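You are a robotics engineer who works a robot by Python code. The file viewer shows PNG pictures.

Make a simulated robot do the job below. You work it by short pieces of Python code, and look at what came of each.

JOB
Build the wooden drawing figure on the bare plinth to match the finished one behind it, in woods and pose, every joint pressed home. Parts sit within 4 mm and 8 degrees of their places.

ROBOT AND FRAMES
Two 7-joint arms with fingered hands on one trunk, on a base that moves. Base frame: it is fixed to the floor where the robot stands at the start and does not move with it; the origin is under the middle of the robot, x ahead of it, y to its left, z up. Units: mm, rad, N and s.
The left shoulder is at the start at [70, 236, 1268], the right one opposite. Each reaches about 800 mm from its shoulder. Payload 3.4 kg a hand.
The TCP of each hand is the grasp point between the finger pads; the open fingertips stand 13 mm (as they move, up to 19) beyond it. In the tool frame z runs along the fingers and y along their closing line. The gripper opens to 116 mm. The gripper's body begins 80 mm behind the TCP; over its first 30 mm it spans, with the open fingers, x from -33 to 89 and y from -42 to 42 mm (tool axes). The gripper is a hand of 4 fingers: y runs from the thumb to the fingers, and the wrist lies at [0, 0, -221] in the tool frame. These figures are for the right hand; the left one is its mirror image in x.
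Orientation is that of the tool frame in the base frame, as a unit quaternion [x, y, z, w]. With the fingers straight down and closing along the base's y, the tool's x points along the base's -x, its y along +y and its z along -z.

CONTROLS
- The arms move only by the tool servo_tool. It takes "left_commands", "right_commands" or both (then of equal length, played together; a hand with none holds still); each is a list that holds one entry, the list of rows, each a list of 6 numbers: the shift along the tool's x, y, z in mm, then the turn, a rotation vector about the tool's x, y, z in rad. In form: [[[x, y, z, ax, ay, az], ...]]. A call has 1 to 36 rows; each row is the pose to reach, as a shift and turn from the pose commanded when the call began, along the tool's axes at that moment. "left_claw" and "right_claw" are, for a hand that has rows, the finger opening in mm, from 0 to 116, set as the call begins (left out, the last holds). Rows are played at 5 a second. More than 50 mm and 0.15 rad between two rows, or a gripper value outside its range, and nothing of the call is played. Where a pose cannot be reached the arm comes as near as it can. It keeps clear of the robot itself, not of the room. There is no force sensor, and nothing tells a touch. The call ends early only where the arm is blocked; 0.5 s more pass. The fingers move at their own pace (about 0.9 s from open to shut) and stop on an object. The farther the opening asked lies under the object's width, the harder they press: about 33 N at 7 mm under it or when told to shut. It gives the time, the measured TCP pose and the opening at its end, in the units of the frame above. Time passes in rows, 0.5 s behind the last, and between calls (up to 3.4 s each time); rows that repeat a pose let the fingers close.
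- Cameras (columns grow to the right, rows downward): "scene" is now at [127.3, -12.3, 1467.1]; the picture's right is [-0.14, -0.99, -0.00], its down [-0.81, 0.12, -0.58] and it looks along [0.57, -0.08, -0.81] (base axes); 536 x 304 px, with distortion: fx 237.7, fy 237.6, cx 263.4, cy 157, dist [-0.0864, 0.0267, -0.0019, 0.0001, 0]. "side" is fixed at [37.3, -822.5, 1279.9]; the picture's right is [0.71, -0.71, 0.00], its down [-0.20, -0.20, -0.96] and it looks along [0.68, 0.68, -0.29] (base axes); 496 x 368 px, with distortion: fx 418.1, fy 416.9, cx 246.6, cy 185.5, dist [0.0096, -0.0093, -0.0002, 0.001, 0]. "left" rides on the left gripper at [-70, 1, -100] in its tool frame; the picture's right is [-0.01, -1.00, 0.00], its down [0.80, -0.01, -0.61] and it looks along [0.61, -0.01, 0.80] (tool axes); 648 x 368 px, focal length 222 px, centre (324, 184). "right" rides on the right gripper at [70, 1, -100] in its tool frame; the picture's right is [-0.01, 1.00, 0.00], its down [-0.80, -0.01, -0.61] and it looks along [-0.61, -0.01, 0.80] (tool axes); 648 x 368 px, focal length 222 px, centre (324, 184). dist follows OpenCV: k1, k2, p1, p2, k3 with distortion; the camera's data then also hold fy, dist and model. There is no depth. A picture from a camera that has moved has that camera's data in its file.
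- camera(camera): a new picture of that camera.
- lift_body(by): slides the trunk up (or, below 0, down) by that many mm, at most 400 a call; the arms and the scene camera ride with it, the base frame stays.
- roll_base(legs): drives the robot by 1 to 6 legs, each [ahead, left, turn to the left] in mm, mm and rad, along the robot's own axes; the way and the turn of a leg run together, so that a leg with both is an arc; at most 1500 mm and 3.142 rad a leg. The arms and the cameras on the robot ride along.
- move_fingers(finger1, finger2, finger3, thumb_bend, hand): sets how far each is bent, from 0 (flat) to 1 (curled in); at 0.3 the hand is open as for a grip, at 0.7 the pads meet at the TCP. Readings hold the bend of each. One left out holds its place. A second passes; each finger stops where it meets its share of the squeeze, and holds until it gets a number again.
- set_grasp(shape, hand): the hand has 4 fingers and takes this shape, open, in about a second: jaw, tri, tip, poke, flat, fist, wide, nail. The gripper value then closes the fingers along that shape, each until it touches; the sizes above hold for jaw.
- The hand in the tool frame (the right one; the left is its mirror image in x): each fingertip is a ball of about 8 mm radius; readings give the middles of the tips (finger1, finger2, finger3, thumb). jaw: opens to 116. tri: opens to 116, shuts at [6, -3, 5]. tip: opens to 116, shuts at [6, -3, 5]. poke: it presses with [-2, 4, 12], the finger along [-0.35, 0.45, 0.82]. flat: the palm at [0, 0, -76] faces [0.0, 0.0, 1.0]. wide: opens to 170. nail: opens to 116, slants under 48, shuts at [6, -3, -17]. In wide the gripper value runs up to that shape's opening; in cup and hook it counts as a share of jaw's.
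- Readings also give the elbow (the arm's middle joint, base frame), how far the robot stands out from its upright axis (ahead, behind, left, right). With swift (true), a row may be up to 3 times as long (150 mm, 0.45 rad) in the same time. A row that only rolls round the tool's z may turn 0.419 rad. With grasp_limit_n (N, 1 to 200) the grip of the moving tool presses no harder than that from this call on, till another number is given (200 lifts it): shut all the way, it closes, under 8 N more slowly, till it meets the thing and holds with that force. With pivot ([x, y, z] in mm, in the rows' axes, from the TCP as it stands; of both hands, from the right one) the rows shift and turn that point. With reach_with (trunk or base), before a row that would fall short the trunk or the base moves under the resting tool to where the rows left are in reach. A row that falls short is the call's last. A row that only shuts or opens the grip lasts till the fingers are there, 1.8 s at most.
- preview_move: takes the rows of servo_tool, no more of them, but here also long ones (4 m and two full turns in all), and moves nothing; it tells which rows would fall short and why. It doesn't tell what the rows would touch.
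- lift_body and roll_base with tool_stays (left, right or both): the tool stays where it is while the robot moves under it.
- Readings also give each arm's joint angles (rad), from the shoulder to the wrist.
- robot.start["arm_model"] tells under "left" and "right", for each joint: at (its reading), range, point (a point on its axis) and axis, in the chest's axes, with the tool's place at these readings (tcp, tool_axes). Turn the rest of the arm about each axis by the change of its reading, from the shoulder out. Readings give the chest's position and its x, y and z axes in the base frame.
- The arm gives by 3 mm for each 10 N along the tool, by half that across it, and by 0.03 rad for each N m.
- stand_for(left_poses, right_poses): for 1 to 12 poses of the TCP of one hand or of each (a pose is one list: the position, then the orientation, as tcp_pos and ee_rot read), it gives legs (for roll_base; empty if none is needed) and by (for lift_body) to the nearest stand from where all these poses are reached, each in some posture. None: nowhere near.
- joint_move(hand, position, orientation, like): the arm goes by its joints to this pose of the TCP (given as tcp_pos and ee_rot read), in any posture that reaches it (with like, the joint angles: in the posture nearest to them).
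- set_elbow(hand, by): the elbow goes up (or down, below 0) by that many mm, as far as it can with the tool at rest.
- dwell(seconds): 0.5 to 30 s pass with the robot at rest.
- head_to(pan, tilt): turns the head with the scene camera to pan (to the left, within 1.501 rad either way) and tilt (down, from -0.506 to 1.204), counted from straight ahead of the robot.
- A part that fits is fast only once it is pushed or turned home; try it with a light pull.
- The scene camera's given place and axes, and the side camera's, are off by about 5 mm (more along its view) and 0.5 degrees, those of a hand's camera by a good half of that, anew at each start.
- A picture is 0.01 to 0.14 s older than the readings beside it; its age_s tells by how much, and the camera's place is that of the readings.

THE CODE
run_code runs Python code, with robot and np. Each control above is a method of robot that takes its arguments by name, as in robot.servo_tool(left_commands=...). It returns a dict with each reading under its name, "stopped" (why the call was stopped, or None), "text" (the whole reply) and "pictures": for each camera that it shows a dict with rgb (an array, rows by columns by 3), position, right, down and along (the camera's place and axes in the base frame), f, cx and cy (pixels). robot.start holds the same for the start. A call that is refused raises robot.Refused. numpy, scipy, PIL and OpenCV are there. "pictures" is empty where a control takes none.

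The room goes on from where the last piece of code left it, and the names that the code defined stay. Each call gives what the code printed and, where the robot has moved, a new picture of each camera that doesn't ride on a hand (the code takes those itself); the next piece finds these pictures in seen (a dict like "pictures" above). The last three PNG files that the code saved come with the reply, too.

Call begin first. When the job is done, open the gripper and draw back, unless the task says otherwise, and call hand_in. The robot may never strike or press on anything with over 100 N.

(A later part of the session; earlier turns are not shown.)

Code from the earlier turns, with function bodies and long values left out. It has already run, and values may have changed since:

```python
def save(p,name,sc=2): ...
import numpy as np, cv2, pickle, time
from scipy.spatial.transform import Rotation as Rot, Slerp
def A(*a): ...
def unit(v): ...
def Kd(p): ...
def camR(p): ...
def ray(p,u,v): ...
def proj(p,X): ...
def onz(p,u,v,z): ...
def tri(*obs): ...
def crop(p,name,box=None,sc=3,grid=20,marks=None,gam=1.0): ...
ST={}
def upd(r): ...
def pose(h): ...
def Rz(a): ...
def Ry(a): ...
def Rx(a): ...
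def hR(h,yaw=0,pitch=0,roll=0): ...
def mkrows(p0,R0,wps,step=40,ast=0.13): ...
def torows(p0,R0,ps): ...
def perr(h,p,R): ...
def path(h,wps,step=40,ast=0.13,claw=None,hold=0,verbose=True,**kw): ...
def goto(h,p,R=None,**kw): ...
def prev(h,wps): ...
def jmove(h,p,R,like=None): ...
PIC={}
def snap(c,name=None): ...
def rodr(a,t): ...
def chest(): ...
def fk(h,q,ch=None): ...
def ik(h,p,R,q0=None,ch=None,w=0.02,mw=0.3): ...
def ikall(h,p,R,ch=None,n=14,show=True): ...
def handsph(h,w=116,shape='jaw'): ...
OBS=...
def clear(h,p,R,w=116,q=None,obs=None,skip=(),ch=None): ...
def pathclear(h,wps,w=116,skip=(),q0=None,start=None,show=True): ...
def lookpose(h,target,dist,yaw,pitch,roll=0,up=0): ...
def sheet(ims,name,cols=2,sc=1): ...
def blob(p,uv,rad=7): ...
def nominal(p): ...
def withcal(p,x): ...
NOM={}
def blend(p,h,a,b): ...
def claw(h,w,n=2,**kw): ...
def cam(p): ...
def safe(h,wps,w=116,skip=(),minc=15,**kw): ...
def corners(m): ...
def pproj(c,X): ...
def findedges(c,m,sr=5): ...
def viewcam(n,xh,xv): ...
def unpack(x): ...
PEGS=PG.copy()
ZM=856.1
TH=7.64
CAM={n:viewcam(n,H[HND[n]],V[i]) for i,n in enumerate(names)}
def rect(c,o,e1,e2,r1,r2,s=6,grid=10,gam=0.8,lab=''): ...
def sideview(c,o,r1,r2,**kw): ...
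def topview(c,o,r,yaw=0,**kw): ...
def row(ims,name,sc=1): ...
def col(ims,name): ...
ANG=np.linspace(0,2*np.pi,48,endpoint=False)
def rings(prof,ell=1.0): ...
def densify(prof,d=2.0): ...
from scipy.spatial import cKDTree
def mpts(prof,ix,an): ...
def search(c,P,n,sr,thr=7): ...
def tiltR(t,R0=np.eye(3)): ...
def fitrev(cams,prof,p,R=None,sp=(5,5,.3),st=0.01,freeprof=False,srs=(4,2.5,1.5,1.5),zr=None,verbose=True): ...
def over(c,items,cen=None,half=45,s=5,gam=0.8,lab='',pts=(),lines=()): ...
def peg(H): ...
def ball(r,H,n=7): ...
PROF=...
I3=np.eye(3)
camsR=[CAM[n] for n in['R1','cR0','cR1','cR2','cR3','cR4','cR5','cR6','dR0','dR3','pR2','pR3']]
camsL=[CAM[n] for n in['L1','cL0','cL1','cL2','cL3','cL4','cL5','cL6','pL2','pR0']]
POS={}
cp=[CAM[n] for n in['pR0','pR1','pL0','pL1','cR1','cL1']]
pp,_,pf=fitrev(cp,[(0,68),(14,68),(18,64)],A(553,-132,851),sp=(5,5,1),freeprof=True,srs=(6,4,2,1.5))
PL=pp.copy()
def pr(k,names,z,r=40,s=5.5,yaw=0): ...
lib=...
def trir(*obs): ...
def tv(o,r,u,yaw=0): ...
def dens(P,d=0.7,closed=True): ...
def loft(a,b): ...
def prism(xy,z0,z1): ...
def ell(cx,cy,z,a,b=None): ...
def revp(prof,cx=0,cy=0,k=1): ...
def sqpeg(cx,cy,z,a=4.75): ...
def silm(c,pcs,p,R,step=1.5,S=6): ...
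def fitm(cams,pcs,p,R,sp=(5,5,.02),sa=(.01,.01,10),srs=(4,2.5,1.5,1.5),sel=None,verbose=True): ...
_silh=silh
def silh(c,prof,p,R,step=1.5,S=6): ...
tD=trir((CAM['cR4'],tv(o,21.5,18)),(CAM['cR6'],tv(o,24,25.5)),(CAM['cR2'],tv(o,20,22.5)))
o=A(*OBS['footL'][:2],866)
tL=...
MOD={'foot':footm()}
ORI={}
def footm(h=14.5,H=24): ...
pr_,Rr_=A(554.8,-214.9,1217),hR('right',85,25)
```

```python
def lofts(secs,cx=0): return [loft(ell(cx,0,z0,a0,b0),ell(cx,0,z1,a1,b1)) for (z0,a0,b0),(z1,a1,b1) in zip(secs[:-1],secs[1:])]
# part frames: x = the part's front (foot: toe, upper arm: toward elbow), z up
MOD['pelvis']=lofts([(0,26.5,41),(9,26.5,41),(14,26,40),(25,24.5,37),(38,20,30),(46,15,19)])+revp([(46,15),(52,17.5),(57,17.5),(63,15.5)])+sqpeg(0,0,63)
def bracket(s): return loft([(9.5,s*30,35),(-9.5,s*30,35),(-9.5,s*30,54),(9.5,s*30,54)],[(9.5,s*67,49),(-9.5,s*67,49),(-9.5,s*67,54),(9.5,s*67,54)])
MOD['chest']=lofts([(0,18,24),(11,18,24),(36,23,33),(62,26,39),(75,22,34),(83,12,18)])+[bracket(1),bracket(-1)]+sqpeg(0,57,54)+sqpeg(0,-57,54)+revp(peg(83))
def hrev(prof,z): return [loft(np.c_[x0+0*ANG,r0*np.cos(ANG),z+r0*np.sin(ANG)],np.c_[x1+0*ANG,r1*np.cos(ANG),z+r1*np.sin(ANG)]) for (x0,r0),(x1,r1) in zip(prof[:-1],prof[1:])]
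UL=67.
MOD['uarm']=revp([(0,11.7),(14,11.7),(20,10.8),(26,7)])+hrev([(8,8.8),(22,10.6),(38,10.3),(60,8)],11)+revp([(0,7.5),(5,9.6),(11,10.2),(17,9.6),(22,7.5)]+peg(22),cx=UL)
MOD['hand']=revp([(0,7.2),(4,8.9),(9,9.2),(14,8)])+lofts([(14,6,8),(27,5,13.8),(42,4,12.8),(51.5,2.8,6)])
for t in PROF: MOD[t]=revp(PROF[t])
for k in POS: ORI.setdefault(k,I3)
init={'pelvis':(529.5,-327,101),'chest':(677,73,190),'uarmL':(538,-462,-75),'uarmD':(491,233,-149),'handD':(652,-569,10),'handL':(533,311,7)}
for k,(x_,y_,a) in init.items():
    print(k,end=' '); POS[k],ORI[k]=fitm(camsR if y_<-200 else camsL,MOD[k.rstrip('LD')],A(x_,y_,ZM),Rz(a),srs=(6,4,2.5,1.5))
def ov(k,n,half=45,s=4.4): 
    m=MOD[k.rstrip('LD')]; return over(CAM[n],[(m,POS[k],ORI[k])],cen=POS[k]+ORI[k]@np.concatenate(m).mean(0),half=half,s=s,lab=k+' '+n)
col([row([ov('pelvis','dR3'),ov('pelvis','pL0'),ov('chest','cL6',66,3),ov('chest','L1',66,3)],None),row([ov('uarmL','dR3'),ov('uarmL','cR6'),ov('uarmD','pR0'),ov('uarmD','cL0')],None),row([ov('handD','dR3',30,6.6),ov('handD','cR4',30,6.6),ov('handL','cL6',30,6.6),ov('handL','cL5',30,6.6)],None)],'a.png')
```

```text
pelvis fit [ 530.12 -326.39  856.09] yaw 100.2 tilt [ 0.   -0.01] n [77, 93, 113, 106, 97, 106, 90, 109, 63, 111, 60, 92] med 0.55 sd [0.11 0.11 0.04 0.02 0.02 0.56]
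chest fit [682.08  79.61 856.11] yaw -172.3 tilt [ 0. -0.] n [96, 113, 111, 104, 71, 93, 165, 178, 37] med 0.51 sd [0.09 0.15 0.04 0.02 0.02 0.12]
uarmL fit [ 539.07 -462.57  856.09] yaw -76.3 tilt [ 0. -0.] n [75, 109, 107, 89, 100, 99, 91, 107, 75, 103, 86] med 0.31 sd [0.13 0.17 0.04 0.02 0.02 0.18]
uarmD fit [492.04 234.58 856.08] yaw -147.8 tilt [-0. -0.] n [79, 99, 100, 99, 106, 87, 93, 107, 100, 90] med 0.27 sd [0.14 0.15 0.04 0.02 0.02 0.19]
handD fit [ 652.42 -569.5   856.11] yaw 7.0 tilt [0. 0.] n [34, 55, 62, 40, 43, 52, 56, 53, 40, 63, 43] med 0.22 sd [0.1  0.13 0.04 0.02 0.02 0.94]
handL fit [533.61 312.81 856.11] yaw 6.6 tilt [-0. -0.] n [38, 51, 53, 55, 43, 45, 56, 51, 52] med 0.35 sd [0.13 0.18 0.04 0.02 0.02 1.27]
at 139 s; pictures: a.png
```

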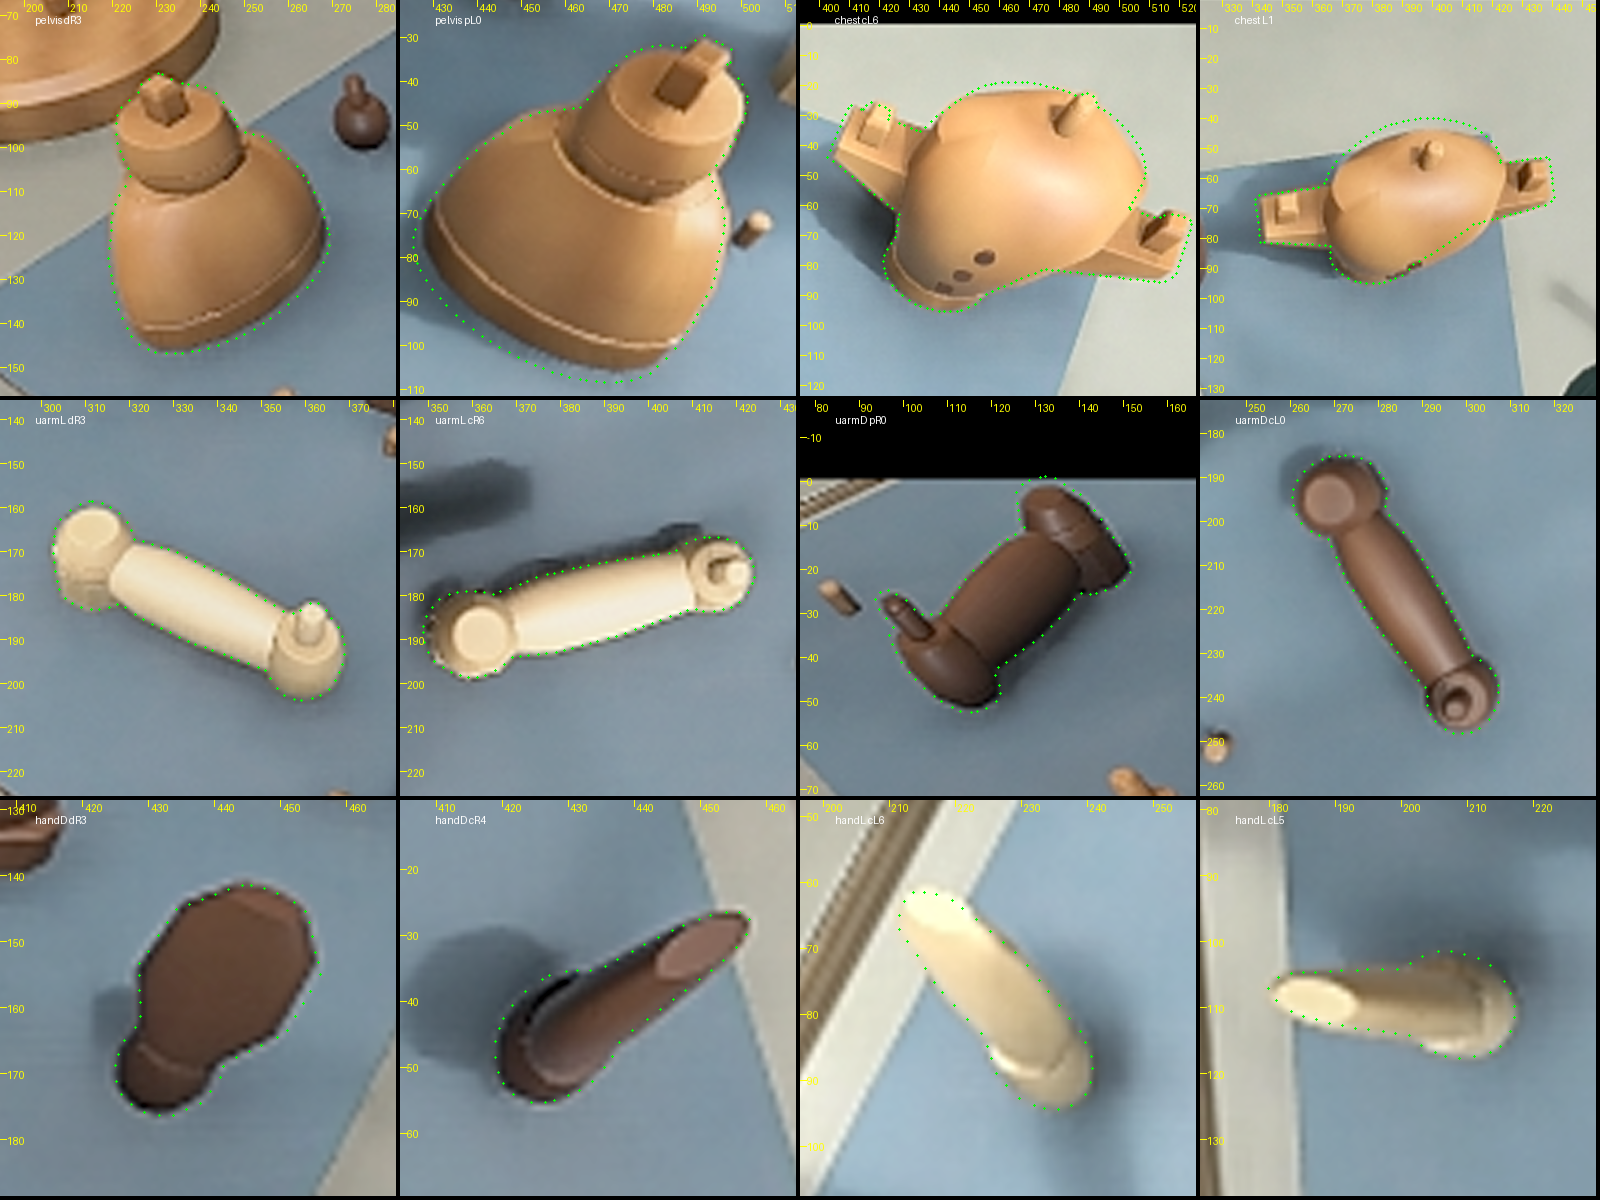

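```python
lib=r'''
def typ(k): return k.rstrip('LD')
RT=Rz(TH)
def fig(f,l,z): return A(PL[0],PL[1],0)+RT@A(f,l,0)+A(0,0,z)   # f: away from robot, l: to robot's left
ZP=871.9
def thin(P,d=2.): 
    _,i=np.unique(np.round(P/d).astype(int),axis=0,return_index=True); return P[i]
def cyl(x,y,z0,z1,r): return np.concatenate([ell(x,y,z,r) for z in np.arange(z0,z1+.1,4)]+[ell(x,y,z1,rr) for rr in np.arange(0.1,r,4)])
FIX={'rod':cyl(*fig(13.5,0,0)[:2],ZP,1073,2.6),'plinth':cyl(PL[0],PL[1],851,ZP,73),
 'model':np.concatenate([cyl(937,-456,851,872,75),cyl(937,-456,872,1295,45),cyl(872,-400,1190,1340,15),cyl(876,-435,1190,1215,15),cyl(881,-464,1180,1220,18),cyl(1059,-440,1190,1340,15)]),
 'mpegs':np.concatenate([cyl(p[0],p[1],858,866,3.5) for p in PEGS])}
FIX['rod']=np.r_[FIX['rod'],cyl(*fig(13.5,0,0)[:2],1071,1083,4)]
CL={}
def cloud(k): 
    t=typ(k)
    if t not in CL: CL[t]=thin(np.concatenate(MOD[t]))
    return CL[t]@ORI[k].T+POS[k]
TREES={}
def rebuild():
    TREES.clear()
    for k,P in FIX.items(): TREES[k]=cKDTree(thin(P))
    for k in POS: TREES[k]=cKDTree(cloud(k))
def b2y(b): return 66-145*(b-.3)
def y2b(y): return .3+(66-y)/145
def hsph(h,ys):
    """ys: tip half spacing of (camera-side pair, far pair)"""
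    s=[]
    for sx,y in zip((19,-19),ys):
        zt=5 if y<=67 else 5-(y-66)*18/28
        b=A(24,-84);t=A(y,zt);d=np.linalg.norm(t-b);u=(t-b)/d;hh=np.sqrt(max(50.5**2-d*d/4,4)); k=(b+t)/2+hh*A(u[1],-u[0])
        for sy in(-1,1):
            for a in np.linspace(0,1,6): q=b+(k-b)*a; s.append([sx,sy*q[0],q[1],12-1.5*a])
            for a in np.linspace(.14,1,7): q=k+(t-k)*a; s.append([sx,sy*q[0],q[1],8+1.5*(1-a)])
            s.append([sx+np.sign(sx)*6,sy*(k[0]+3),k[1],9])
    for x in(-21,0,21):
        for yy in(-30,-10,10,30):
            for z in(-89,-105,-120): s.append([x,yy,z,13])
    s+=[[-40,0,z,12] for z in(-92,-108,-124)]+[[x,yy,z,12] for x,z in((77,-104),(82,-116),(68,-112)) for yy in(-12,0,12)]+[[50,0,-115,12],[70,0,-135,10],[55,0,-145,10]]
    s+=[[0,0,z,40] for z in(-150,-175)]+[[0,0,-221,55],[0,18,-221,48],[0,-18,-221,48]]
    s=np.array(s,float)
    if h=='left': s[:,0]*=-1
    return s
def armsph(h,p,R,ys,q=None):
    s=hsph(h,ys); C=s[:,:3]@R.T+p; r=s[:,3]
    if q is not None:
        J=fk(h,q)[2]; C=np.r_[C,[J[5]+(J[3]-J[5])*a for a in np.linspace(0,1,7)]]; r=np.r_[r,[52,48,48,50,52,58,72]]
    return C,r
def curys(h):
    t=np.abs(np.array(ST[h+'_fingertips'])[:,1]); return (max(t[0],t[3]),max(t[1],t[2]))
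HELD={'left':None,'right':None}
def clear2(h,p,R,ys,q=None,skip=(),other=True):
    C,r=armsph(h,p,R,ys,q); out={}
    ontab=(C[:,0]-411)*0.991+(C[:,1]+26)*0.131>-30-r
    if ontab.any(): out['table']=float((C[ontab,2]-r[ontab]-ZM).min())
    skip=list(skip)+[v[0] for v in HELD.values() if v]
    if HELD[h]:
        k,tp,tR=HELD[h]; P=thin(CL[typ(k)],5)@(R@tR).T+p+R@tp; C=np.r_[C,P]; r=np.r_[r,np.zeros(len(P))]
    for k,T in TREES.items():
        if k not in skip: out[k]=float((T.query(C,distance_upper_bound=300)[0]-r).min())
    # easel on the next table
    L=(C-A(555,171,0))@RT; d=np.maximum.reduce([205-L[:,1],-115-L[:,0],L[:,2]-np.clip(880+(L[:,0]+100)*1.0,880,1075)]); out['easel']=float((d-r).min())
    if other:
        o='left' if h=='right' else 'right'; C2,r2=armsph(o,*pose(o),curys(o),A(ST[o+'_joint angles']))
        out['otherarm']=float((np.linalg.norm(C[:,None]-C2[None],axis=-1)-r[:,None]-r2[None]).min())
    return out
def top(d,n=4): return [(k,round(v,1)) for k,v in sorted(d.items(),key=lambda kv:kv[1])[:n]]
def pathclear(h,wps,w=None,skip=(),q0=None,start=None,show=True,ys=None,other=True):
    ys=ys or curys(h); p0,R0=start or pose(h); q=A(ST[h+'_joint angles']) if q0 is None else q0; best={};emax=0;mm=9
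    for p,R in mkrows(p0,R0,wps,15,0.12):
        q,e,mg=ik(h,p,R,q,w=0.3); emax=max(emax,e);mm=min(mm,mg)
        for k,v in clear2(h,p,R,ys,q,skip,other).items(): best[k]=min(best.get(k,1e9),v)
    b=top(best)
    if show: print('clear',b,'ikerr %.1f margin %.2f'%(emax,mm),'q',q)
    return b[0][1],emax,q
def pairpos(h,pair): return A({'far':-19,'cam':19,'mid':0}[pair]*(1 if h=='right' else -1),0,4.6)
def gpose(h,G,R,pair): return A(G)-R@pairpos(h,pair),R
'''
open('lib8.py','w').write(lib); exec(lib); rebuild()
for pt in(15,25,30,35,40,50):
  for roll,pair in((0,'far'),(180,'far'),(180,'cam')):
    ys=lambda y,o:(o,y) if pair=='far' else (y,o)
    o=66 if (roll==0 or pair=='cam') else 94
    G=POS['footD']+ORI['footD']@A(2,0,9.7); a=top(clear2('right',*gpose('right',G,hR('right',132.6-180,pt,roll),pair),ys(30,o),skip=['footD'],other=False),3)
    G=fig(-2,-24,ZP+9.7); b=top(clear2('right',*gpose('right',G,hR('right',TH,pt,roll),pair),ys(28,o),other=False),3)
    print(pt,roll,pair,a,b)
```

```text
15 0 far [('shinD', -9.2), ('handD', -2.8), ('table', 1.3)] [('rod', -10.6), ('plinth', 1.3), ('table', 17.1)]
15 180 far [('thighL', -2.4), ('table', 1.3), ('shinD', 15.9)] [('plinth', 1.3), ('rod', 5.6), ('table', 17.1)]
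15 180 cam [('shinD', -9.2), ('handD', -2.8), ('table', 1.3)] [('rod', -10.6), ('plinth', 1.3), ('table', 17.1)]
25 0 far [('shinD', -8.3), ('handD', -4.9), ('table', 1.4)] [('plinth', 1.4), ('rod', 2.4), ('table', 17.1)]
25 180 far [('thighL', -1.1), ('table', 1.4), ('head', 15.2)] [('plinth', 1.4), ('rod', 5.5), ('table', 17.1)]
25 180 cam [('shinD', -8.3), ('handD', -4.9), ('table', 1.4)] [('plinth', 1.4), ('rod', 2.4), ('table', 17.1)]
30 0 far [('shinD', -7.3), ('handD', -5.8), ('table', 1.4)] [('rod', -2.3), ('plinth', 1.4), ('table', 17.2)]
30 180 far [('table', -2.0), ('thighL', -0.4), ('head', 6.6)] [('plinth', 1.4), ('rod', 5.5), ('table', 13.7)]
30 180 cam [('shinD', -7.3), ('handD', -5.8), ('table', 1.4)] [('plinth', 1.4), ('rod', 5.5), ('table', 17.2)]
35 0 far [('handD', -7.2), ('shinD', -6.9), ('table', 1.4)] [('rod', -2.4), ('plinth', 1.4), ('table', 17.2)]
35 180 far [('table', -5.7), ('head', -1.9), ('thighL', 0.2)] [('plinth', 1.4), ('rod', 5.5), ('table', 10.1)]
35 180 cam [('handD', -7.2), ('shinD', -6.9), ('head', 0.7)] [('plinth', 1.4), ('rod', 5.5), ('table', 17.2)]
40 0 far [('handD', -7.9), ('shinD', -6.5), ('table', 1.4)] [('plinth', 1.4), ('rod', 2.3), ('table', 17.2)]
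40 180 far [('head', -10.4), ('table', -9.2), ('thighL', 0.5)] [('plinth', 0.8), ('rod', 5.5), ('table', 6.6)]
40 180 cam [('handD', -7.9), ('shinD', -6.5), ('head', -5.4)] [('plinth', 1.4), ('rod', 5.5), ('table', 17.2)]
50 0 far [('handD', -6.6), ('shinD', -5.9), ('head', -3.8)] [('plinth', 1.5), ('rod', 5.4), ('table', 17.2)]
50 180 far [('table', -16.1), ('head', -12.1), ('thighL', 2.9)] [('plinth', -2.5), ('table', -0.3), ('rod', 5.4)]
50 180 cam [('head', -9.2), ('handD', -6.6), ('shinD', -5.9)] [('plinth', 1.5), ('rod', 5.4), ('table', 17.2)]
at 139 s; pictures: none, as the robot has not moved
```

```python
for pt in(0,6,8,10,12):
  for e in(0,2):
    zr=9.2+38*np.sin(np.radians(pt)); out=[]
    for h,k,l in(('right','footD',-24),('left','footL',24)):
        yaw=np.degrees(np.arctan2(ORI[k][1,0],ORI[k][0,0]))
        G=POS[k]+ORI[k]@A(e,0,zr); out.append(top(clear2(h,*gpose(h,G,hR(h,yaw-180,pt,180),'far'),(29,29),skip=[k],other=False),3)[1:])
    G=fig(-e,-24,ZP+zr); p,R=gpose('right',G,hR('right',TH,pt,180),'far')
    out.append([round(clear2('right',p+A(0,0,dz),R,(y,y),other=False)['rod'],1) for y,dz in((21,0),(27,0),(21,25),(27,50))])
    print(pt,e,out)
for h,k,l in(('right','footD',-24),('left','footL',24)):
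    yaw=np.degrees(np.arctan2(ORI[k][1,0],ORI[k][0,0])); print(h,'pick')
    ikall(h,*gpose(h,POS[k]+A(0,0,15),hR(h,yaw-180,9,180),'far')); print('place'); ikall(h,*gpose(h,fig(0,l,ZP+15),hR(h,TH,9,180),'far'))
print(ST['chest position'],ST['right_joint angles'],ST['left_joint angles'])
```

```text
0 0 [[('table', 0.8), ('shinD', 3.6)], [('table', 0.8), ('shinL', 17.9)], [-11.5, -11.5, -3.5, -3.5]]
0 2 [[('table', 0.8), ('shinD', 5.3)], [('table', 0.8), ('shinL', 16.7)], [-10.2, -10.2, -1.9, -1.9]]
6 0 [[('table', 0.8), ('shinD', 8.0)], [('table', 0.8), ('shinL', 15.3)], [3.2, 3.4, 3.3, 3.4]]
6 2 [[('table', 0.8), ('shinD', 9.7)], [('table', 0.8), ('shinL', 14.3)], [5.2, 5.3, 5.3, 5.4]]
8 0 [[('table', 0.8), ('shinD', 9.5)], [('table', 0.8), ('shinL', 14.7)], [3.3, 3.5, 3.2, 3.4]]
8 2 [[('table', 0.8), ('shinD', 11.3)], [('table', 0.8), ('shinL', 13.7)], [5.3, 5.4, 5.2, 5.3]]
10 0 [[('table', 0.8), ('shinD', 11.0)], [('table', 0.8), ('shinL', 14.0)], [3.2, 3.4, 3.2, 3.4]]
10 2 [[('table', 0.8), ('shinD', 12.8)], [('table', 0.8), ('shinL', 13.2)], [5.1, 5.3, 5.1, 5.4]]
12 0 [[('table', 0.8), ('shinD', 12.5)], [('table', 0.8), ('shinL', 13.5)], [3.2, 3.4, 3.3, 3.4]]
12 2 [[('table', 0.8), ('shinD', 14.4)], [('table', 0.8), ('shinL', 12.7)], [5.1, 5.3, 5.2, 5.3]]
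right pick
  q [ 0.93  0.5  -0.61  0.9   0.63 -1.56 -0.51] mg 0.45 elbow [ 351. -516. 1093.]
  q [ 0.95  0.53 -0.68  0.9  -2.45  1.54  2.65] mg 0.35 elbow [ 352. -521. 1097.]
  q [ 1.6  -0.19  2.18  0.9   1.08  0.98  1.96] mg 0.21 elbow [ 391. -362. 1212.]
  q [ 1.6  -0.19  2.18  0.9  -2.06 -0.98 -1.18] mg 0.21 elbow [ 391. -362. 1212.]
  q [ 1.58  0.62 -2.14  0.9  -1.36  1.09  2.81] mg 0.19 elbow [ 378. -533. 1208.]
place
  q [ 1.7   0.17 -2.12  1.37  1.66 -1.03 -0.38] mg 0.45 elbow [ 398. -412. 1241.]
  q [ 1.08  0.24 -1.26  1.37  0.93 -1.56 -0.54] mg 0.45 elbow [ 371. -434. 1101.]
  q [ 1.04  0.23 -1.21  1.37 -2.26  1.58  2.58] mg 0.42 elbow [ 367. -431. 1093.]
left pick
  none
place
  q [ 1.7   0.15 -2.12  1.36  1.66 -1.03 -0.39] mg 0.45 elbow [ 329.   93. 1240.]
  q [ 1.08  0.23 -1.26  1.36  0.93 -1.56 -0.54] mg 0.45 elbow [ 298.  107. 1101.]
  q [ 1.05  0.21 -1.22  1.36 -2.25  1.58  2.58] mg 0.42 elbow [ 295.  104. 1093.]
[25.8, -205.3, 1221.1] [0.86, 1.588, -0.806, 2.129, -1.52, 0.829, -1.593] [1.34, 1.194, -1.14, 1.888, -1.485, 1.196, -1.735]
at 139 s; pictures: none, as the robot has not moved
```

```python
lib=r'''
NT={}
for h in('left','right'):
    T=np.array([nominal(p)[0] for p in PIC.values() if 'tcp' in p and (nominal(p)[0][0]>0)==(h=='right')]); NT[h]=T.mean(0)
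def look(h,name=None):
    p=snap(h,name); c=cam(p); t,R=p['tcp']; R2=camR(p)@NOM[h][1].T; Rm=Rot.from_matrix([R,R2]).mean().as_matrix()
    c['T']=(0.5*(t+p['position']-Rm@NT[h]),Rm)
    if name: CAM[name]=c
    return c
def play(h,base,wps,step=30,ast=0.12,hold=2,claw=None,**kw):
    """rows taken relative to base (the best guess of where the tool is now)"""
    p0,R0=base; ps=mkrows(p0,R0,wps,step,ast); ps+=[ps[-1]]*hold
    while ps:
        chunk,ps=ps[:36],ps[36:]; a={h+'_commands':[torows(p0,R0,chunk)]}
        if claw is not None: a[h+'_claw']=float(claw)
        r=upd(robot.servo_tool(**a,**kw)); p0,R0=chunk[-1]
        if r['stopped'] or 'short' in r['text']: print('!!',r['stopped'],[l for l in r['text'].split('\n') if 'short' in l]); break
    e,a=perr(h,*wps[-1]); print(h,'at',pose(h)[0],'err',e,a,'w',ST[h+'_width']); return r
def mv(h,d,step=10,hold=1,**kw):
    b=pose(h); return play(h,b,[(b[0]+A(d),b[1])],step=step,hold=hold,**kw)
def yawof(R): return np.degrees(np.arctan2(R[1,0],R[0,0]))
def ovp(c,k,p=None,R=None,half=50,s=5,extra=(),**kw):
    p=POS[k] if p is None else p;R=ORI[k] if R is None else R; m=MOD[typ(k)]
    return over(c,[(m,p,R)]+list(extra),cen=kw.pop('cen',p+R@np.concatenate(m).mean(0)),half=half,s=s,**kw)
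def tips(h): p,R=pose(h); return np.array(ST[h+'_fingertips'])@R.T+p
'''
open('lib9.py','w').write(lib); exec(lib); print(NT)
h='right';k='footD'
upd(robot.set_grasp(shape='jaw',hand='right')); claw('right',42,1)
Rg=hR(h,yawof(ORI[k])-180,8,180); pg,_=gpose(h,POS[k]+ORI[k]@A(1,0,14.6),Rg,'far'); print(pg)
safe(h,[(A(560,-430,1130),hR('right',20,25))])
p1=A(600,-440,1110); q,e,mg=ik(h,p1,Rg,A(0.93,0.5,-0.61,1.2,0.63,-1.56,-0.51),w=.1); print(q,e,mg)
for a in np.linspace(0,1,7):
    qq=A(ST['right_joint angles'])*(1-a)+q*a; P,R,_=fk(h,qq); print(P.round(),top(clear2(h,P,R,(29,29),qq),2))
```

```text
{'left': array([-70.08,  -0.12, -99.29]), 'right': array([  70.05,   -0.01, -100.35])}
[ 674.38 -489.92  872.63]
clear [('pelvis', 158.5), ('head', 168.2), ('uarmL', 185.1), ('mpegs', 202.4)] ikerr 0.0 margin 0.37 q [ 1.21  1.19 -0.81  1.98 -1.74  1.64 -1.09]
right at [ 558.2 -428.9 1131.4] err [-1.8  1.1  1.4] [ 0.32  0.09 -0.23] w 41.9
[ 1.55  0.86 -1.2   1.47  1.37 -1.92 -0.06] 0.013452317936002503 0.09154479545341965
[ 556. -427. 1133.] [('pelvis', 197.4), ('head', 217.8)]
[ 555. -279. 1216.] [('rod', 180.6), ('model', 247.9)]
[ 590. -247. 1358.] [('model', 221.5), ('rod', 247.8)]
[ 686. -320. 1422.] [('model', 171.1), ('table', 359.7)]
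[ 766. -409. 1341.] [('model', 79.1), ('table', 340.9)]
[ 736. -444. 1190.] [('model', 92.1), ('thighL', 215.6)]
[ 600. -440. 1110.] [('head', 184.8), ('thighL', 188.6)]
at 143 s; pictures: scene, side
```

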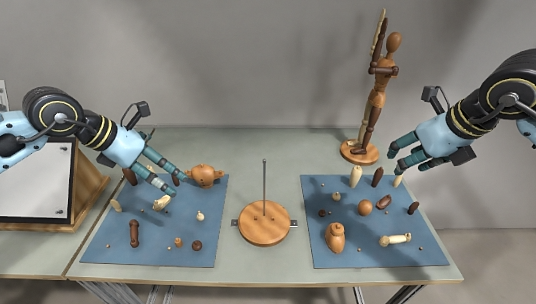

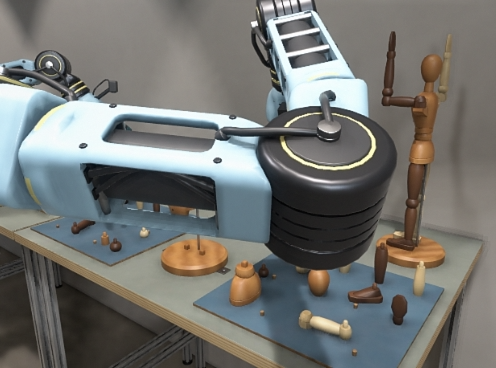

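```python
p0,R0=pose(h); 
for sg in(1,-1):
    wps=[(A(570,-430,1110),hR(h,0,15,sg*70)),(A(590,-440,1080),hR(h,-20,10,sg*140)),(A(620,-460,1040),Rg),(pg+A(0,0,70),Rg)]
    c_,e_,q_=pathclear(h,wps)
    if e_<1: good=wps
print(prev(h,good))
if safe(h,good,hold=2):
    print(ST['right_joint angles'],ST['right_elbow']); c=look(h,'fD1'); p_,R_=fitm([c],MOD['foot'],POS[k],ORI[k],srs=(3,2,1.5)); print(POS[k],c['T'][0])
    row([c['rgb'],ovp(c,k,p_,R_,half=46,s=4)],'a.png')
```

```text
clear [('shinD', 31.1), ('handD', 45.5), ('footD', 48.6), ('head', 48.7)] ikerr 0.4 margin 0.00 q [ 1.26  0.71 -1.18  1.   -2.    1.55  2.78]
clear [('shinD', 31.1), ('handD', 45.5), ('footD', 48.6), ('head', 48.7)] ikerr 67.9 margin 0.00 q [ 1.88  0.77 -2.27  1.42 -1.57  1.1  -3.  ]
right hand would fall short: row 7, 8, 9 (row 7: joint 7 at its end (1 is at the shoulder); short by 4.0 mm and 0.82 rad; another posture of the arm reaches the last pose; with reach_with the robot looks for a place from which the rows are in reach)
right fingertips at the last pose, as now bent (base frame): [[685.0, -458.0, 935.0], [710.0, -486.0, 940.0], [667.0, -525.0, 940.0], [642.0, -497.0, 934.0]]
clear [('shinD', 31.1), ('handD', 45.5), ('footD', 48.6), ('head', 48.7)] ikerr 0.4 margin 0.00 q [ 1.26  0.71 -1.18  1.   -2.    1.55  2.78]
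right hand would fall short: row 7, 8, 9 (row 7: joint 7 at its end (1 is at the shoulder); short by 4.0 mm and 0.82 rad; another posture of the arm reaches the last pose; with reach_with the robot looks for a place from which the rows are in reach)
at 143 s; pictures: scene, side
```

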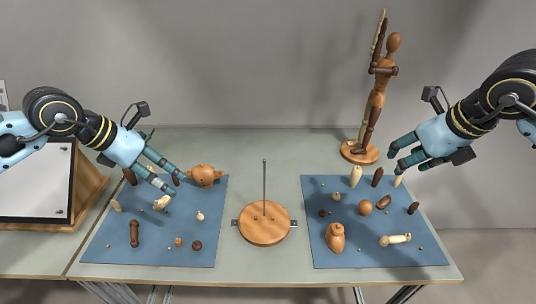

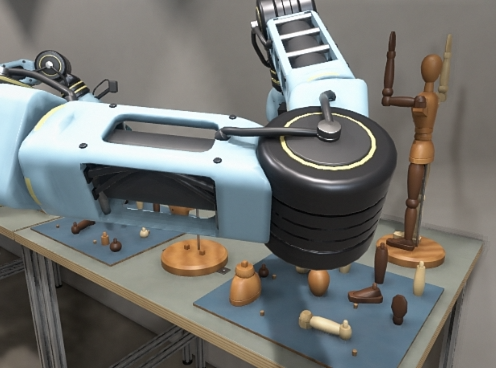

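```python
ok=True
for w in [(A(570,-430,1080),hR(h,10,20,70)),(A(590,-440,1040),hR(h,-10,10,150)),(A(620,-460,1010),Rg),(pg+A(0,0,70),Rg)]:
    ok=ok and safe(h,[w],hold=1); print(ST['right_joint angles'],ST['right_elbow'])
if ok:
    c=look(h,'fD1'); p_,R_=fitm([c],MOD['foot'],POS[k],ORI[k],srs=(3,2,1.5)); print(POS[k],c['T'][0])
    row([c['rgb'],ovp(c,k,p_,R_,half=46,s=4)],'a.png')
```

```text
clear [('pelvis', 158.4), ('head', 167.9), ('uarmL', 176.0), ('thighL', 191.3)] ikerr 0.0 margin 0.36 q [ 1.23  1.14 -0.96  1.93 -1.82  1.62  0.31]
right at [ 570.4 -429.8 1079.9] err [ 0.4  0.2 -0.1] [-0.25 -0.    0.16] w 41.9
[1.107, 1.101, -0.806, 1.941, -1.874, 1.689, 0.297] [290.4, -643.6, 1176.5]
clear [('head', 120.8), ('pelvis', 130.4), ('uarmL', 145.6), ('thighL', 156.4)] ikerr 0.0 margin 0.31 q [ 1.37  1.01 -1.2   1.68 -1.8   1.68  1.98]
right at [ 591.1 -441.3 1039. ] err [ 1.1 -1.3 -1. ] [ 0.12 -0.11 -0.1 ] w 41.9
[1.096, 0.922, -0.822, 1.693, -1.969, 1.836, 1.93] [325.4, -610.8, 1151.7]
clear [('head', 83.4), ('thighL', 108.5), ('shinD', 113.3), ('uarmL', 118.9)] ikerr 0.1 margin 0.00 q [ 1.26  0.86 -1.09  1.43 -1.95  1.76  3.  ]
right at [ 619.6 -459.3 1009.3] err [-0.4  0.7 -0.7] [ 0.2   0.39 -0.23] w 41.9
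[1.075, 0.768, -0.778, 1.443, -2.142, 1.904, 2.944] [345.4, -575.3, 1139.0]
clear [('shinD', 31.1), ('handD', 45.5), ('head', 48.0), ('footD', 48.6)] ikerr 0.0 margin 0.09 q [ 1.11  0.65 -0.86  1.02 -2.23  1.66  2.72]
right at [ 675.8 -491.4  941.6] err [ 1.42 -1.48 -1.03] [-0.2  -0.17  0.14] w 41.9
[1.105, 0.653, -0.85, 1.035, -2.238, 1.662, 2.723] [357.0, -549.7, 1131.6]
fit [ 687.82 -504.11  856.12] yaw 132.0 tilt [ 0. -0.] n [126] med 0.30 sd [0.2  0.2  0.04 0.02 0.02 0.56]
[ 688.22 -504.98  856.12] [ 675.46 -490.66  941.65]
at 153 s; pictures: scene, side, a.png
```

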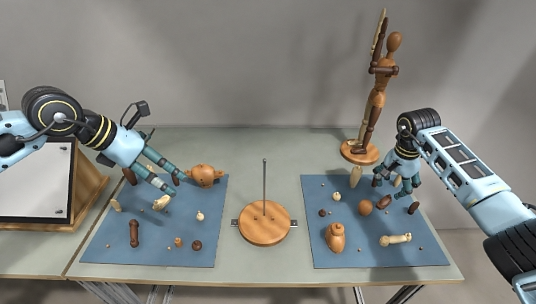

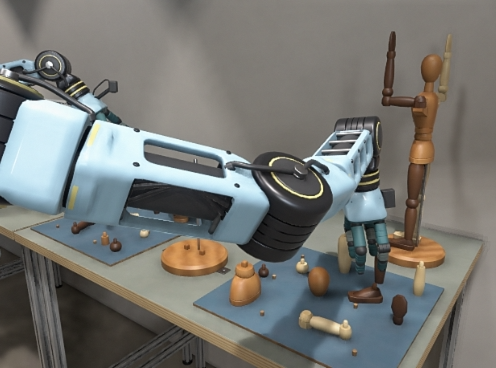

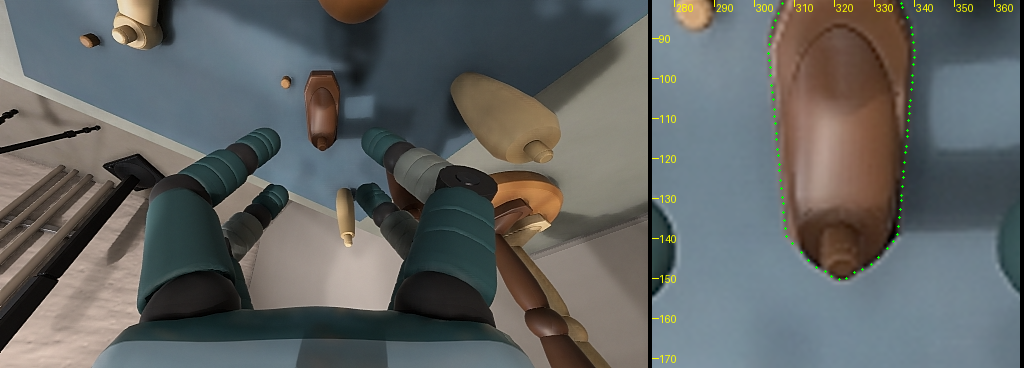

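```python
def fingers(h,cam=None,far=None):
    a={}
    if cam is not None: a.update(finger1=float(cam),thumb_bend=float(cam))
    if far is not None: a.update(finger2=float(far),finger3=float(far))
    r=upd(robot.move_fingers(hand=h,**a)); print('tips',ST[h+'_fingertips'],'bend',ST[h+'_bend'],'w',ST[h+'_width'],r['stopped']); return r
fingers(h,cam=y2b(50),far=y2b(28))
Rg=hR(h,132.4-180,7,180); pg,_=gpose(h,p_+R_@A(1.5,0,13.6),Rg,'far'); print(pg,top(clear2(h,pg,Rg,(50,28)),6))
c=look(h); p_,R_=fitm([c],MOD['foot'],POS[k],ORI[k],srs=(3,2,1.5))
pg,_=gpose(h,p_+R_@A(1.5,0,13.6),Rg,'far')
play(h,c['T'],[(pg+A(0,0,40),Rg),(pg+A(0,0,18),Rg)],step=10)
c=look(h,'fD2'); p_,R_=fitm([c],MOD['foot'],POS[k],ORI[k],srs=(3,2,1.5)); print(c['T'][0])
row([c['rgb'],ovp(c,k,p_,R_,half=61,s=3,pts=tips(h))],'a.png')
```

```text
tips [[18.8, 49.1, 4.7], [-19.5, 28.4, 5.7], [-18.0, -28.7, 4.3], [18.7, -50.3, 4.7]] bend [0.41, 0.56, 0.56, 0.41] w 84.1 None
[ 673.72 -488.65  871.97] [('table', 0.6), ('footD', 7.2), ('shinD', 10.7), ('mpegs', 10.9), ('handD', 16.0), ('thighL', 27.7)]
fit [ 687.77 -504.17  856.12] yaw 132.3 tilt [ 0. -0.] n [127] med 0.26 sd [0.19 0.2  0.04 0.02 0.02 0.61]
right at [ 672.1 -488.2  892.2] err [-1.57  0.53  2.23] [ 0.18 -0.35 -0.01] w 84.2
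numpy/_core/fromnumeric.py:3860: RuntimeWarning: Mean of empty slice.
  return _methods._mean(a, axis=axis, dtype=dtype,
numpy/_core/_methods.py:144: RuntimeWarning: invalid value encountered in scalar divide
  ret = ret.dtype.type(ret / rcount)
fit [ 688.22 -504.98  856.12] yaw 132.6 tilt [ 0. -0.] n [] med nan sd [10.   10.    0.04  0.02  0.02 20.  ]
[ 673.45 -487.76  892.09]
at 156 s; pictures: scene, side, a.png
```

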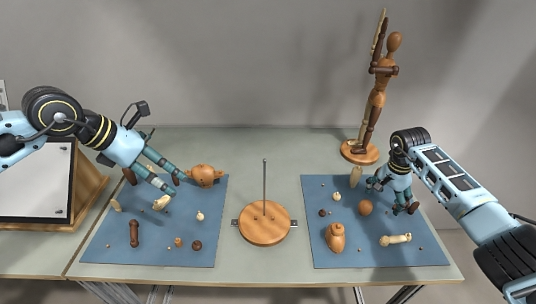

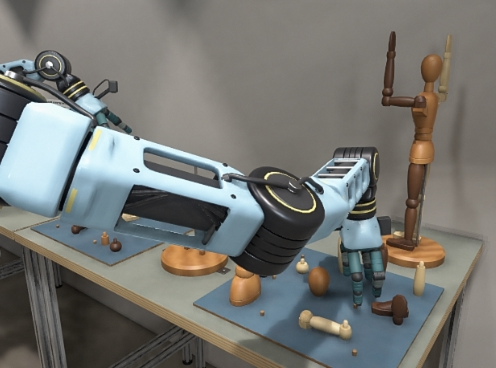

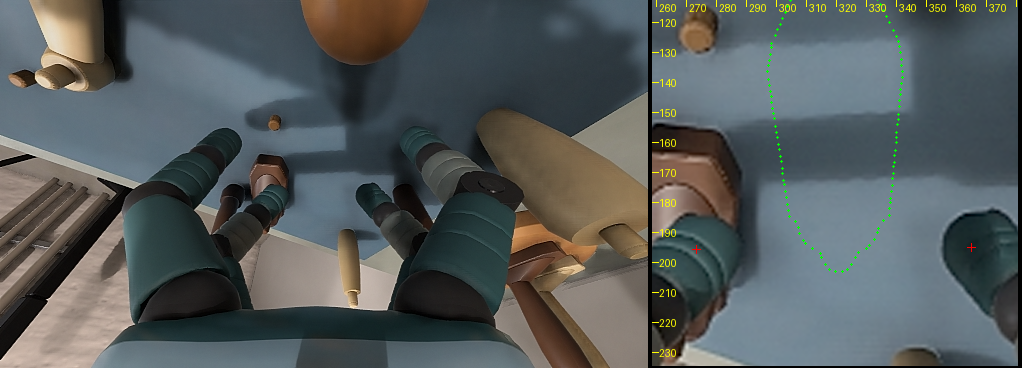

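```python
print(ST['right_joint angles'],ST['right_fingertips'])
mv(h,(0,0,70),step=10,hold=2)
c=look(h,'fD3'); crop(c,'a.png',sc=2.4,grid=20)
```

```text
[1.037, 0.623, -0.862, 0.97, -2.241, 1.553, 2.719] [[19.0, 49.5, 5.1], [-19.5, 28.4, 5.7], [-18.0, -28.7, 4.3], [18.7, -50.3, 4.7]]
right at [ 674.1 -489.8  962.8] err [ 2.  -1.6  0.6] [0. 0. 0.] w 84.2
at 158 s; pictures: scene, side, a.png
```

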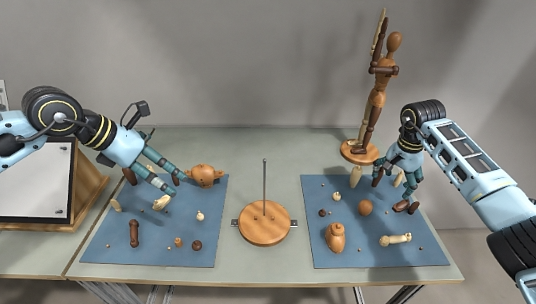

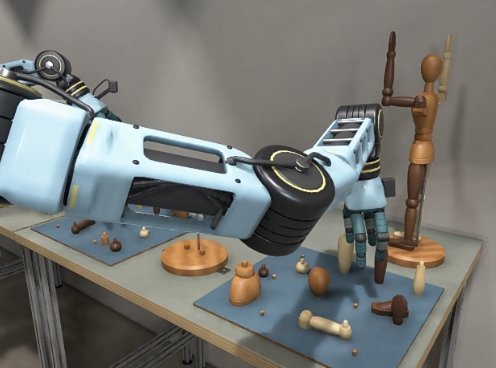

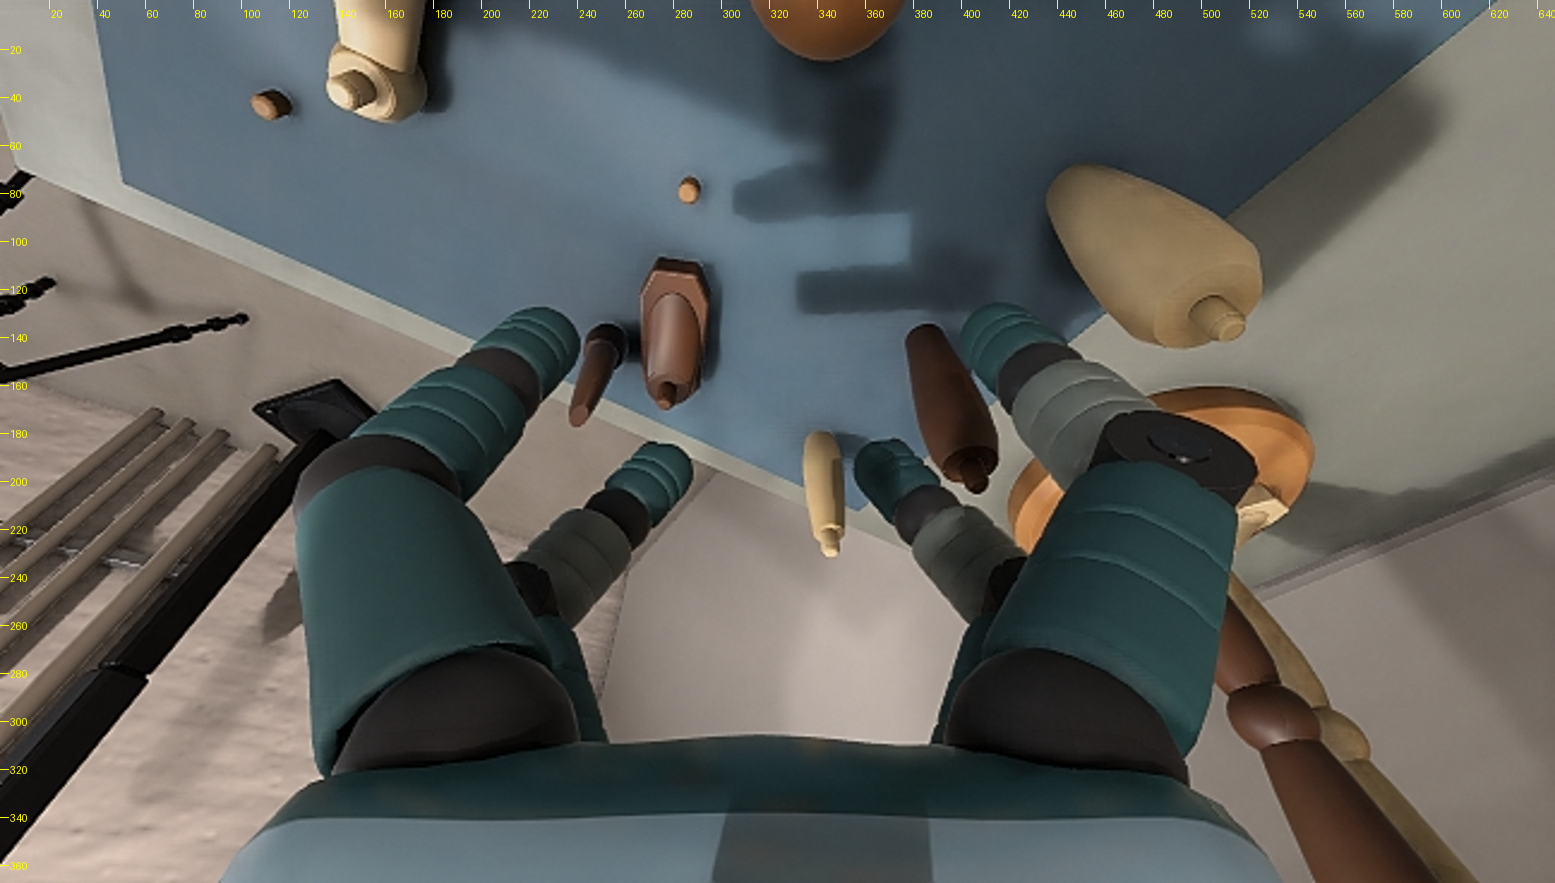

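```python
g=onz(c,278,167,ZM+34); print(g)
p_,R_=fitm([c],MOD['foot'],A(g[0],g[1],ZM),ORI[k],srs=(4,2,1.5)); POS[k],ORI[k]=p_,R_; rebuild()
for kk in('handD','shinD','foreL','thighL','uarmL'):
    print(kk,POS[kk],end=' '); fitm([c],MOD[typ(kk)],POS[kk],ORI[kk],srs=(3,2),sa=(.01,.01,.01))
print('hand in foot frame',R_.T@(POS['handD']-p_))
res=[]
for yaw in (0,180):
 for roll in(0,180):
  for pt in(0,7,15,25,35):
   for pair in('far','cam'):
    for e in(2,10,20,30):
     for o in(22,35,50,66):
      R=hR(h,yawof(R_)-180+yaw,pt,roll); p,_=gpose(h,p_+R_@A(e,0,9.8),R,pair); ys=(o,25) if pair=='far' else (25,o)
      d=clear2(h,p,R,ys,other=False); d['table']+=6; d['footD']+=6; res.append((round(min(d.values()),1),yaw,roll,pt,pair,e,o,top(d,2)))
res.sort(key=lambda r:-r[0])
for r in res[:25]: print(r)
```

```text
[ 679.52 -556.38  890.1 ]
fit [ 679.4  -558.85  856.1 ] yaw 121.8 tilt [ 0. -0.] n [99] med 0.24 sd [0.25 0.28 0.04 0.02 0.02 0.7 ]
handD [ 652.42 -569.5   856.11] fit [ 652.87 -570.16  856.11] yaw 7.0 tilt [0. 0.] n [48] med 0.45 sd [0.3  0.72 0.04 0.02 0.02 0.02]
shinD [ 755.78 -479.49  856.1 ] fit [ 756.12 -479.56  856.1 ] yaw 0.0 tilt [-0.  0.] n [105] med 0.11 sd [0.31 0.15 0.04 0.02 0.02 0.02]
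foreL [ 765.95 -553.82  856.1 ] fit [ 766.34 -553.98  856.1 ] yaw -0.0 tilt [-0. -0.] n [77] med 0.15 sd [0.44 0.39 0.04 0.02 0.02 0.02]
thighL [ 745.71 -405.34  856.1 ] fit [ 745.91 -405.43  856.11] yaw 0.0 tilt [0. 0.] n [154] med 0.30 sd [0.19 0.09 0.04 0.02 0.02 0.02]
uarmL [ 539.07 -462.57  856.09] fit [ 540.33 -461.88  856.09] yaw -76.3 tilt [-0. -0.] n [75] med 0.35 sd [0.14 0.22 0.04 0.02 0.02 0.02]
hand in foot frame [ 5.17 28.54  0.01]
(7.5, 0, 0, 35, 'far', 30, 66, [('table', 7.5), ('handD', 7.7)])
(7.4, 0, 0, 7, 'far', 30, 50, [('table', 7.4), ('handD', 7.6)])
(7.4, 0, 0, 7, 'far', 30, 66, [('table', 7.4), ('handD', 7.8)])
(7.4, 0, 0, 15, 'far', 30, 66, [('table', 7.4), ('handD', 7.8)])
(7.4, 0, 0, 25, 'far', 30, 66, [('table', 7.4), ('handD', 7.7)])
(7.4, 0, 180, 7, 'cam', 30, 50, [('table', 7.4), ('handD', 7.6)])
(7.4, 0, 180, 7, 'cam', 30, 66, [('table', 7.4), ('handD', 7.8)])
(7.4, 0, 180, 15, 'cam', 30, 66, [('table', 7.4), ('handD', 7.8)])
(7.4, 0, 180, 25, 'cam', 30, 66, [('table', 7.4), ('handD', 7.7)])
(6.9, 0, 0, 15, 'far', 30, 50, [('handD', 6.9), ('table', 7.4)])
(6.9, 0, 180, 15, 'cam', 30, 50, [('handD', 6.9), ('table', 7.4)])
(6.5, 0, 0, 0, 'far', 30, 50, [('handD', 6.5), ('table', 7.4)])
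(6.5, 0, 0, 0, 'far', 30, 66, [('handD', 6.5), ('table', 7.4)])
(6.5, 0, 0, 0, 'cam', 30, 22, [('handD', 6.5), ('table', 7.4)])
(6.5, 0, 0, 0, 'cam', 30, 35, [('handD', 6.5), ('table', 7.4)])
(6.5, 0, 0, 0, 'cam', 30, 50, [('handD', 6.5), ('table', 7.4)])
(6.5, 0, 0, 0, 'cam', 30, 66, [('handD', 6.5), ('table', 7.4)])
(6.5, 0, 180, 0, 'far', 30, 22, [('handD', 6.5), ('table', 7.4)])
(6.5, 0, 180, 0, 'far', 30, 35, [('handD', 6.5), ('table', 7.4)])
(6.5, 0, 180, 0, 'far', 30, 50, [('handD', 6.5), ('table', 7.4)])
(6.5, 0, 180, 0, 'far', 30, 66, [('handD', 6.5), ('table', 7.4)])
(6.5, 0, 180, 0, 'cam', 30, 50, [('handD', 6.5), ('table', 7.4)])
(6.5, 0, 180, 0, 'cam', 30, 66, [('handD', 6.5), ('table', 7.4)])
(6.5, 180, 0, 0, 'far', 30, 22, [('handD', 6.5), ('table', 7.4)])
(6.5, 180, 0, 0, 'far', 30, 35, [('handD', 6.5), ('table', 7.4)])
at 158 s; pictures: none, as the robot has not moved
```

```python
fingers(h,cam=y2b(36),far=y2b(26))
Rg=hR(h,yawof(R_)-180,0,180); pg,_=gpose(h,p_+R_@A(30,0,9.8),Rg,'far'); print(pg,top(clear2(h,pg,Rg,(36,26)),5))
if safe(h,[(pg+A(0,0,90),Rg),(pg+A(0,0,45),Rg)],minc=4,hold=2,step=15):
    c=look(h,'fD4'); p_,R_=fitm([c],MOD['foot'],POS[k],ORI[k],srs=(3,2,1.5)); print(c['T'][0],ST['right_joint angles'])
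    row([c['rgb'],ovp(c,k,p_,R_,half=61,s=3,pts=tips(h))],'a.png')
```

```text
tips [[18.8, 38.4, 4.9], [-18.5, 27.2, 5.0], [-18.9, -26.8, 3.9], [19.0, -36.5, 5.0]] bend [0.5, 0.57, 0.57, 0.5] w 59.9 None
[ 653.57 -517.21  870.5 ] [('table', 1.4), ('footD', 4.7), ('handD', 6.9), ('mpegs', 23.2), ('shinD', 33.4)]
clear [('handD', 10.0), ('footD', 35.1), ('shinD', 42.3), ('table', 46.4)] ikerr 0.0 margin 0.19 q [ 1.05  0.68 -0.79  0.94 -2.14  1.66  2.79]
right at [ 652.8 -516.5  915.4] err [-0.77  0.71 -0.1 ] [ 0.01  0.26 -0.12] w 59.7
fit [ 679.3  -558.37  856.1 ] yaw 122.1 tilt [ 0. -0.] n [117] med 0.26 sd [0.2  0.21 0.04 0.02 0.02 0.59]
[ 652.82 -516.24  915.96] [1.045, 0.695, -0.784, 0.967, -2.136, 1.67, 2.81]
at 160 s; pictures: scene, side, a.png
```

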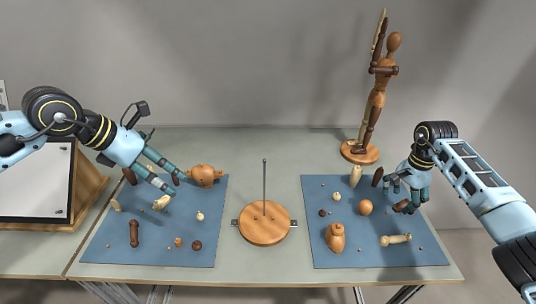

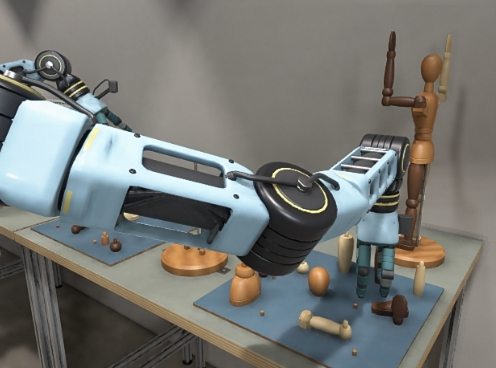

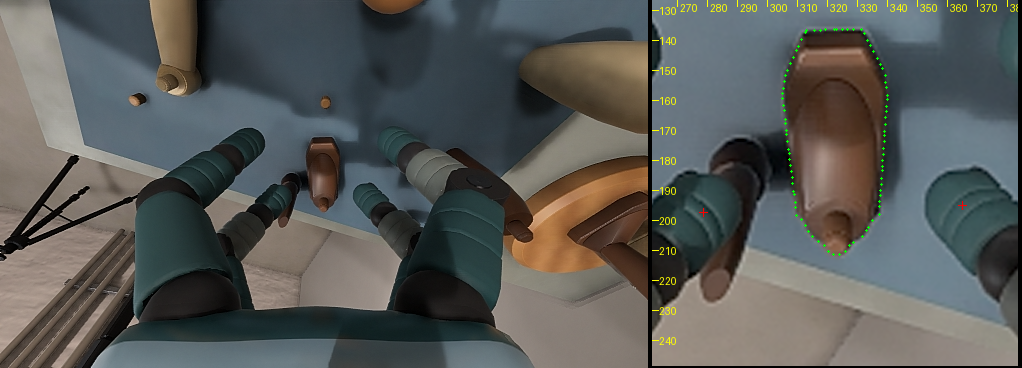

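```python
pg,_=gpose(h,p_+R_@A(29,0,9.6),Rg,'far')
play(h,c['T'],[(pg,Rg)],step=6)
c=look(h,'fD5'); p_,R_=fitm([c],MOD['foot'],POS[k],ORI[k],srs=(3,2,1.5)); T=c['T']; print(T[0],'pair in foot frame',R_.T@(T[0]+T[1]@pairpos(h,'far')-p_))
ims=[ovp(c,k,p_,R_,half=61,s=4,pts=tips(h))]
if np.linalg.norm(p_-POS[k])<3:
    fingers(h,far=0.75)
    c=look(h,'fD6'); p_,R_=fitm([c],MOD['foot'],p_,R_,srs=(3,2,1.5)); ims.append(ovp(c,k,p_,R_,half=61,s=4,pts=tips(h)))
row(ims,'a.png')
```

```text
right at [ 653.1 -516.1  870.8] err [-0.75  1.57  0.5 ] [-0.42 -0.29 -0.22] w 59.7
fit [ 679.08 -558.42  856.1 ] yaw 122.4 tilt [ 0. -0.] n [144] med 0.36 sd [0.18 0.24 0.04 0.02 0.02 0.48]
[ 653.38 -516.02  870.31] pair in foot frame [30.54 -0.76  9.76]
tips [[18.8, 38.4, 4.9], [-20.1, 25.3, 7.4], [-19.6, -13.7, 2.9], [19.0, -36.5, 5.0]] bend [0.5, 0.58, 0.67, 0.5] w 59.7 None
fit [ 681.55 -559.97  856.1 ] yaw 121.4 tilt [ 0. -0.] n [27] med 0.18 sd [0.42 0.33 0.04 0.02 0.02 1.35]
at 164 s; pictures: scene, side, a.png
```

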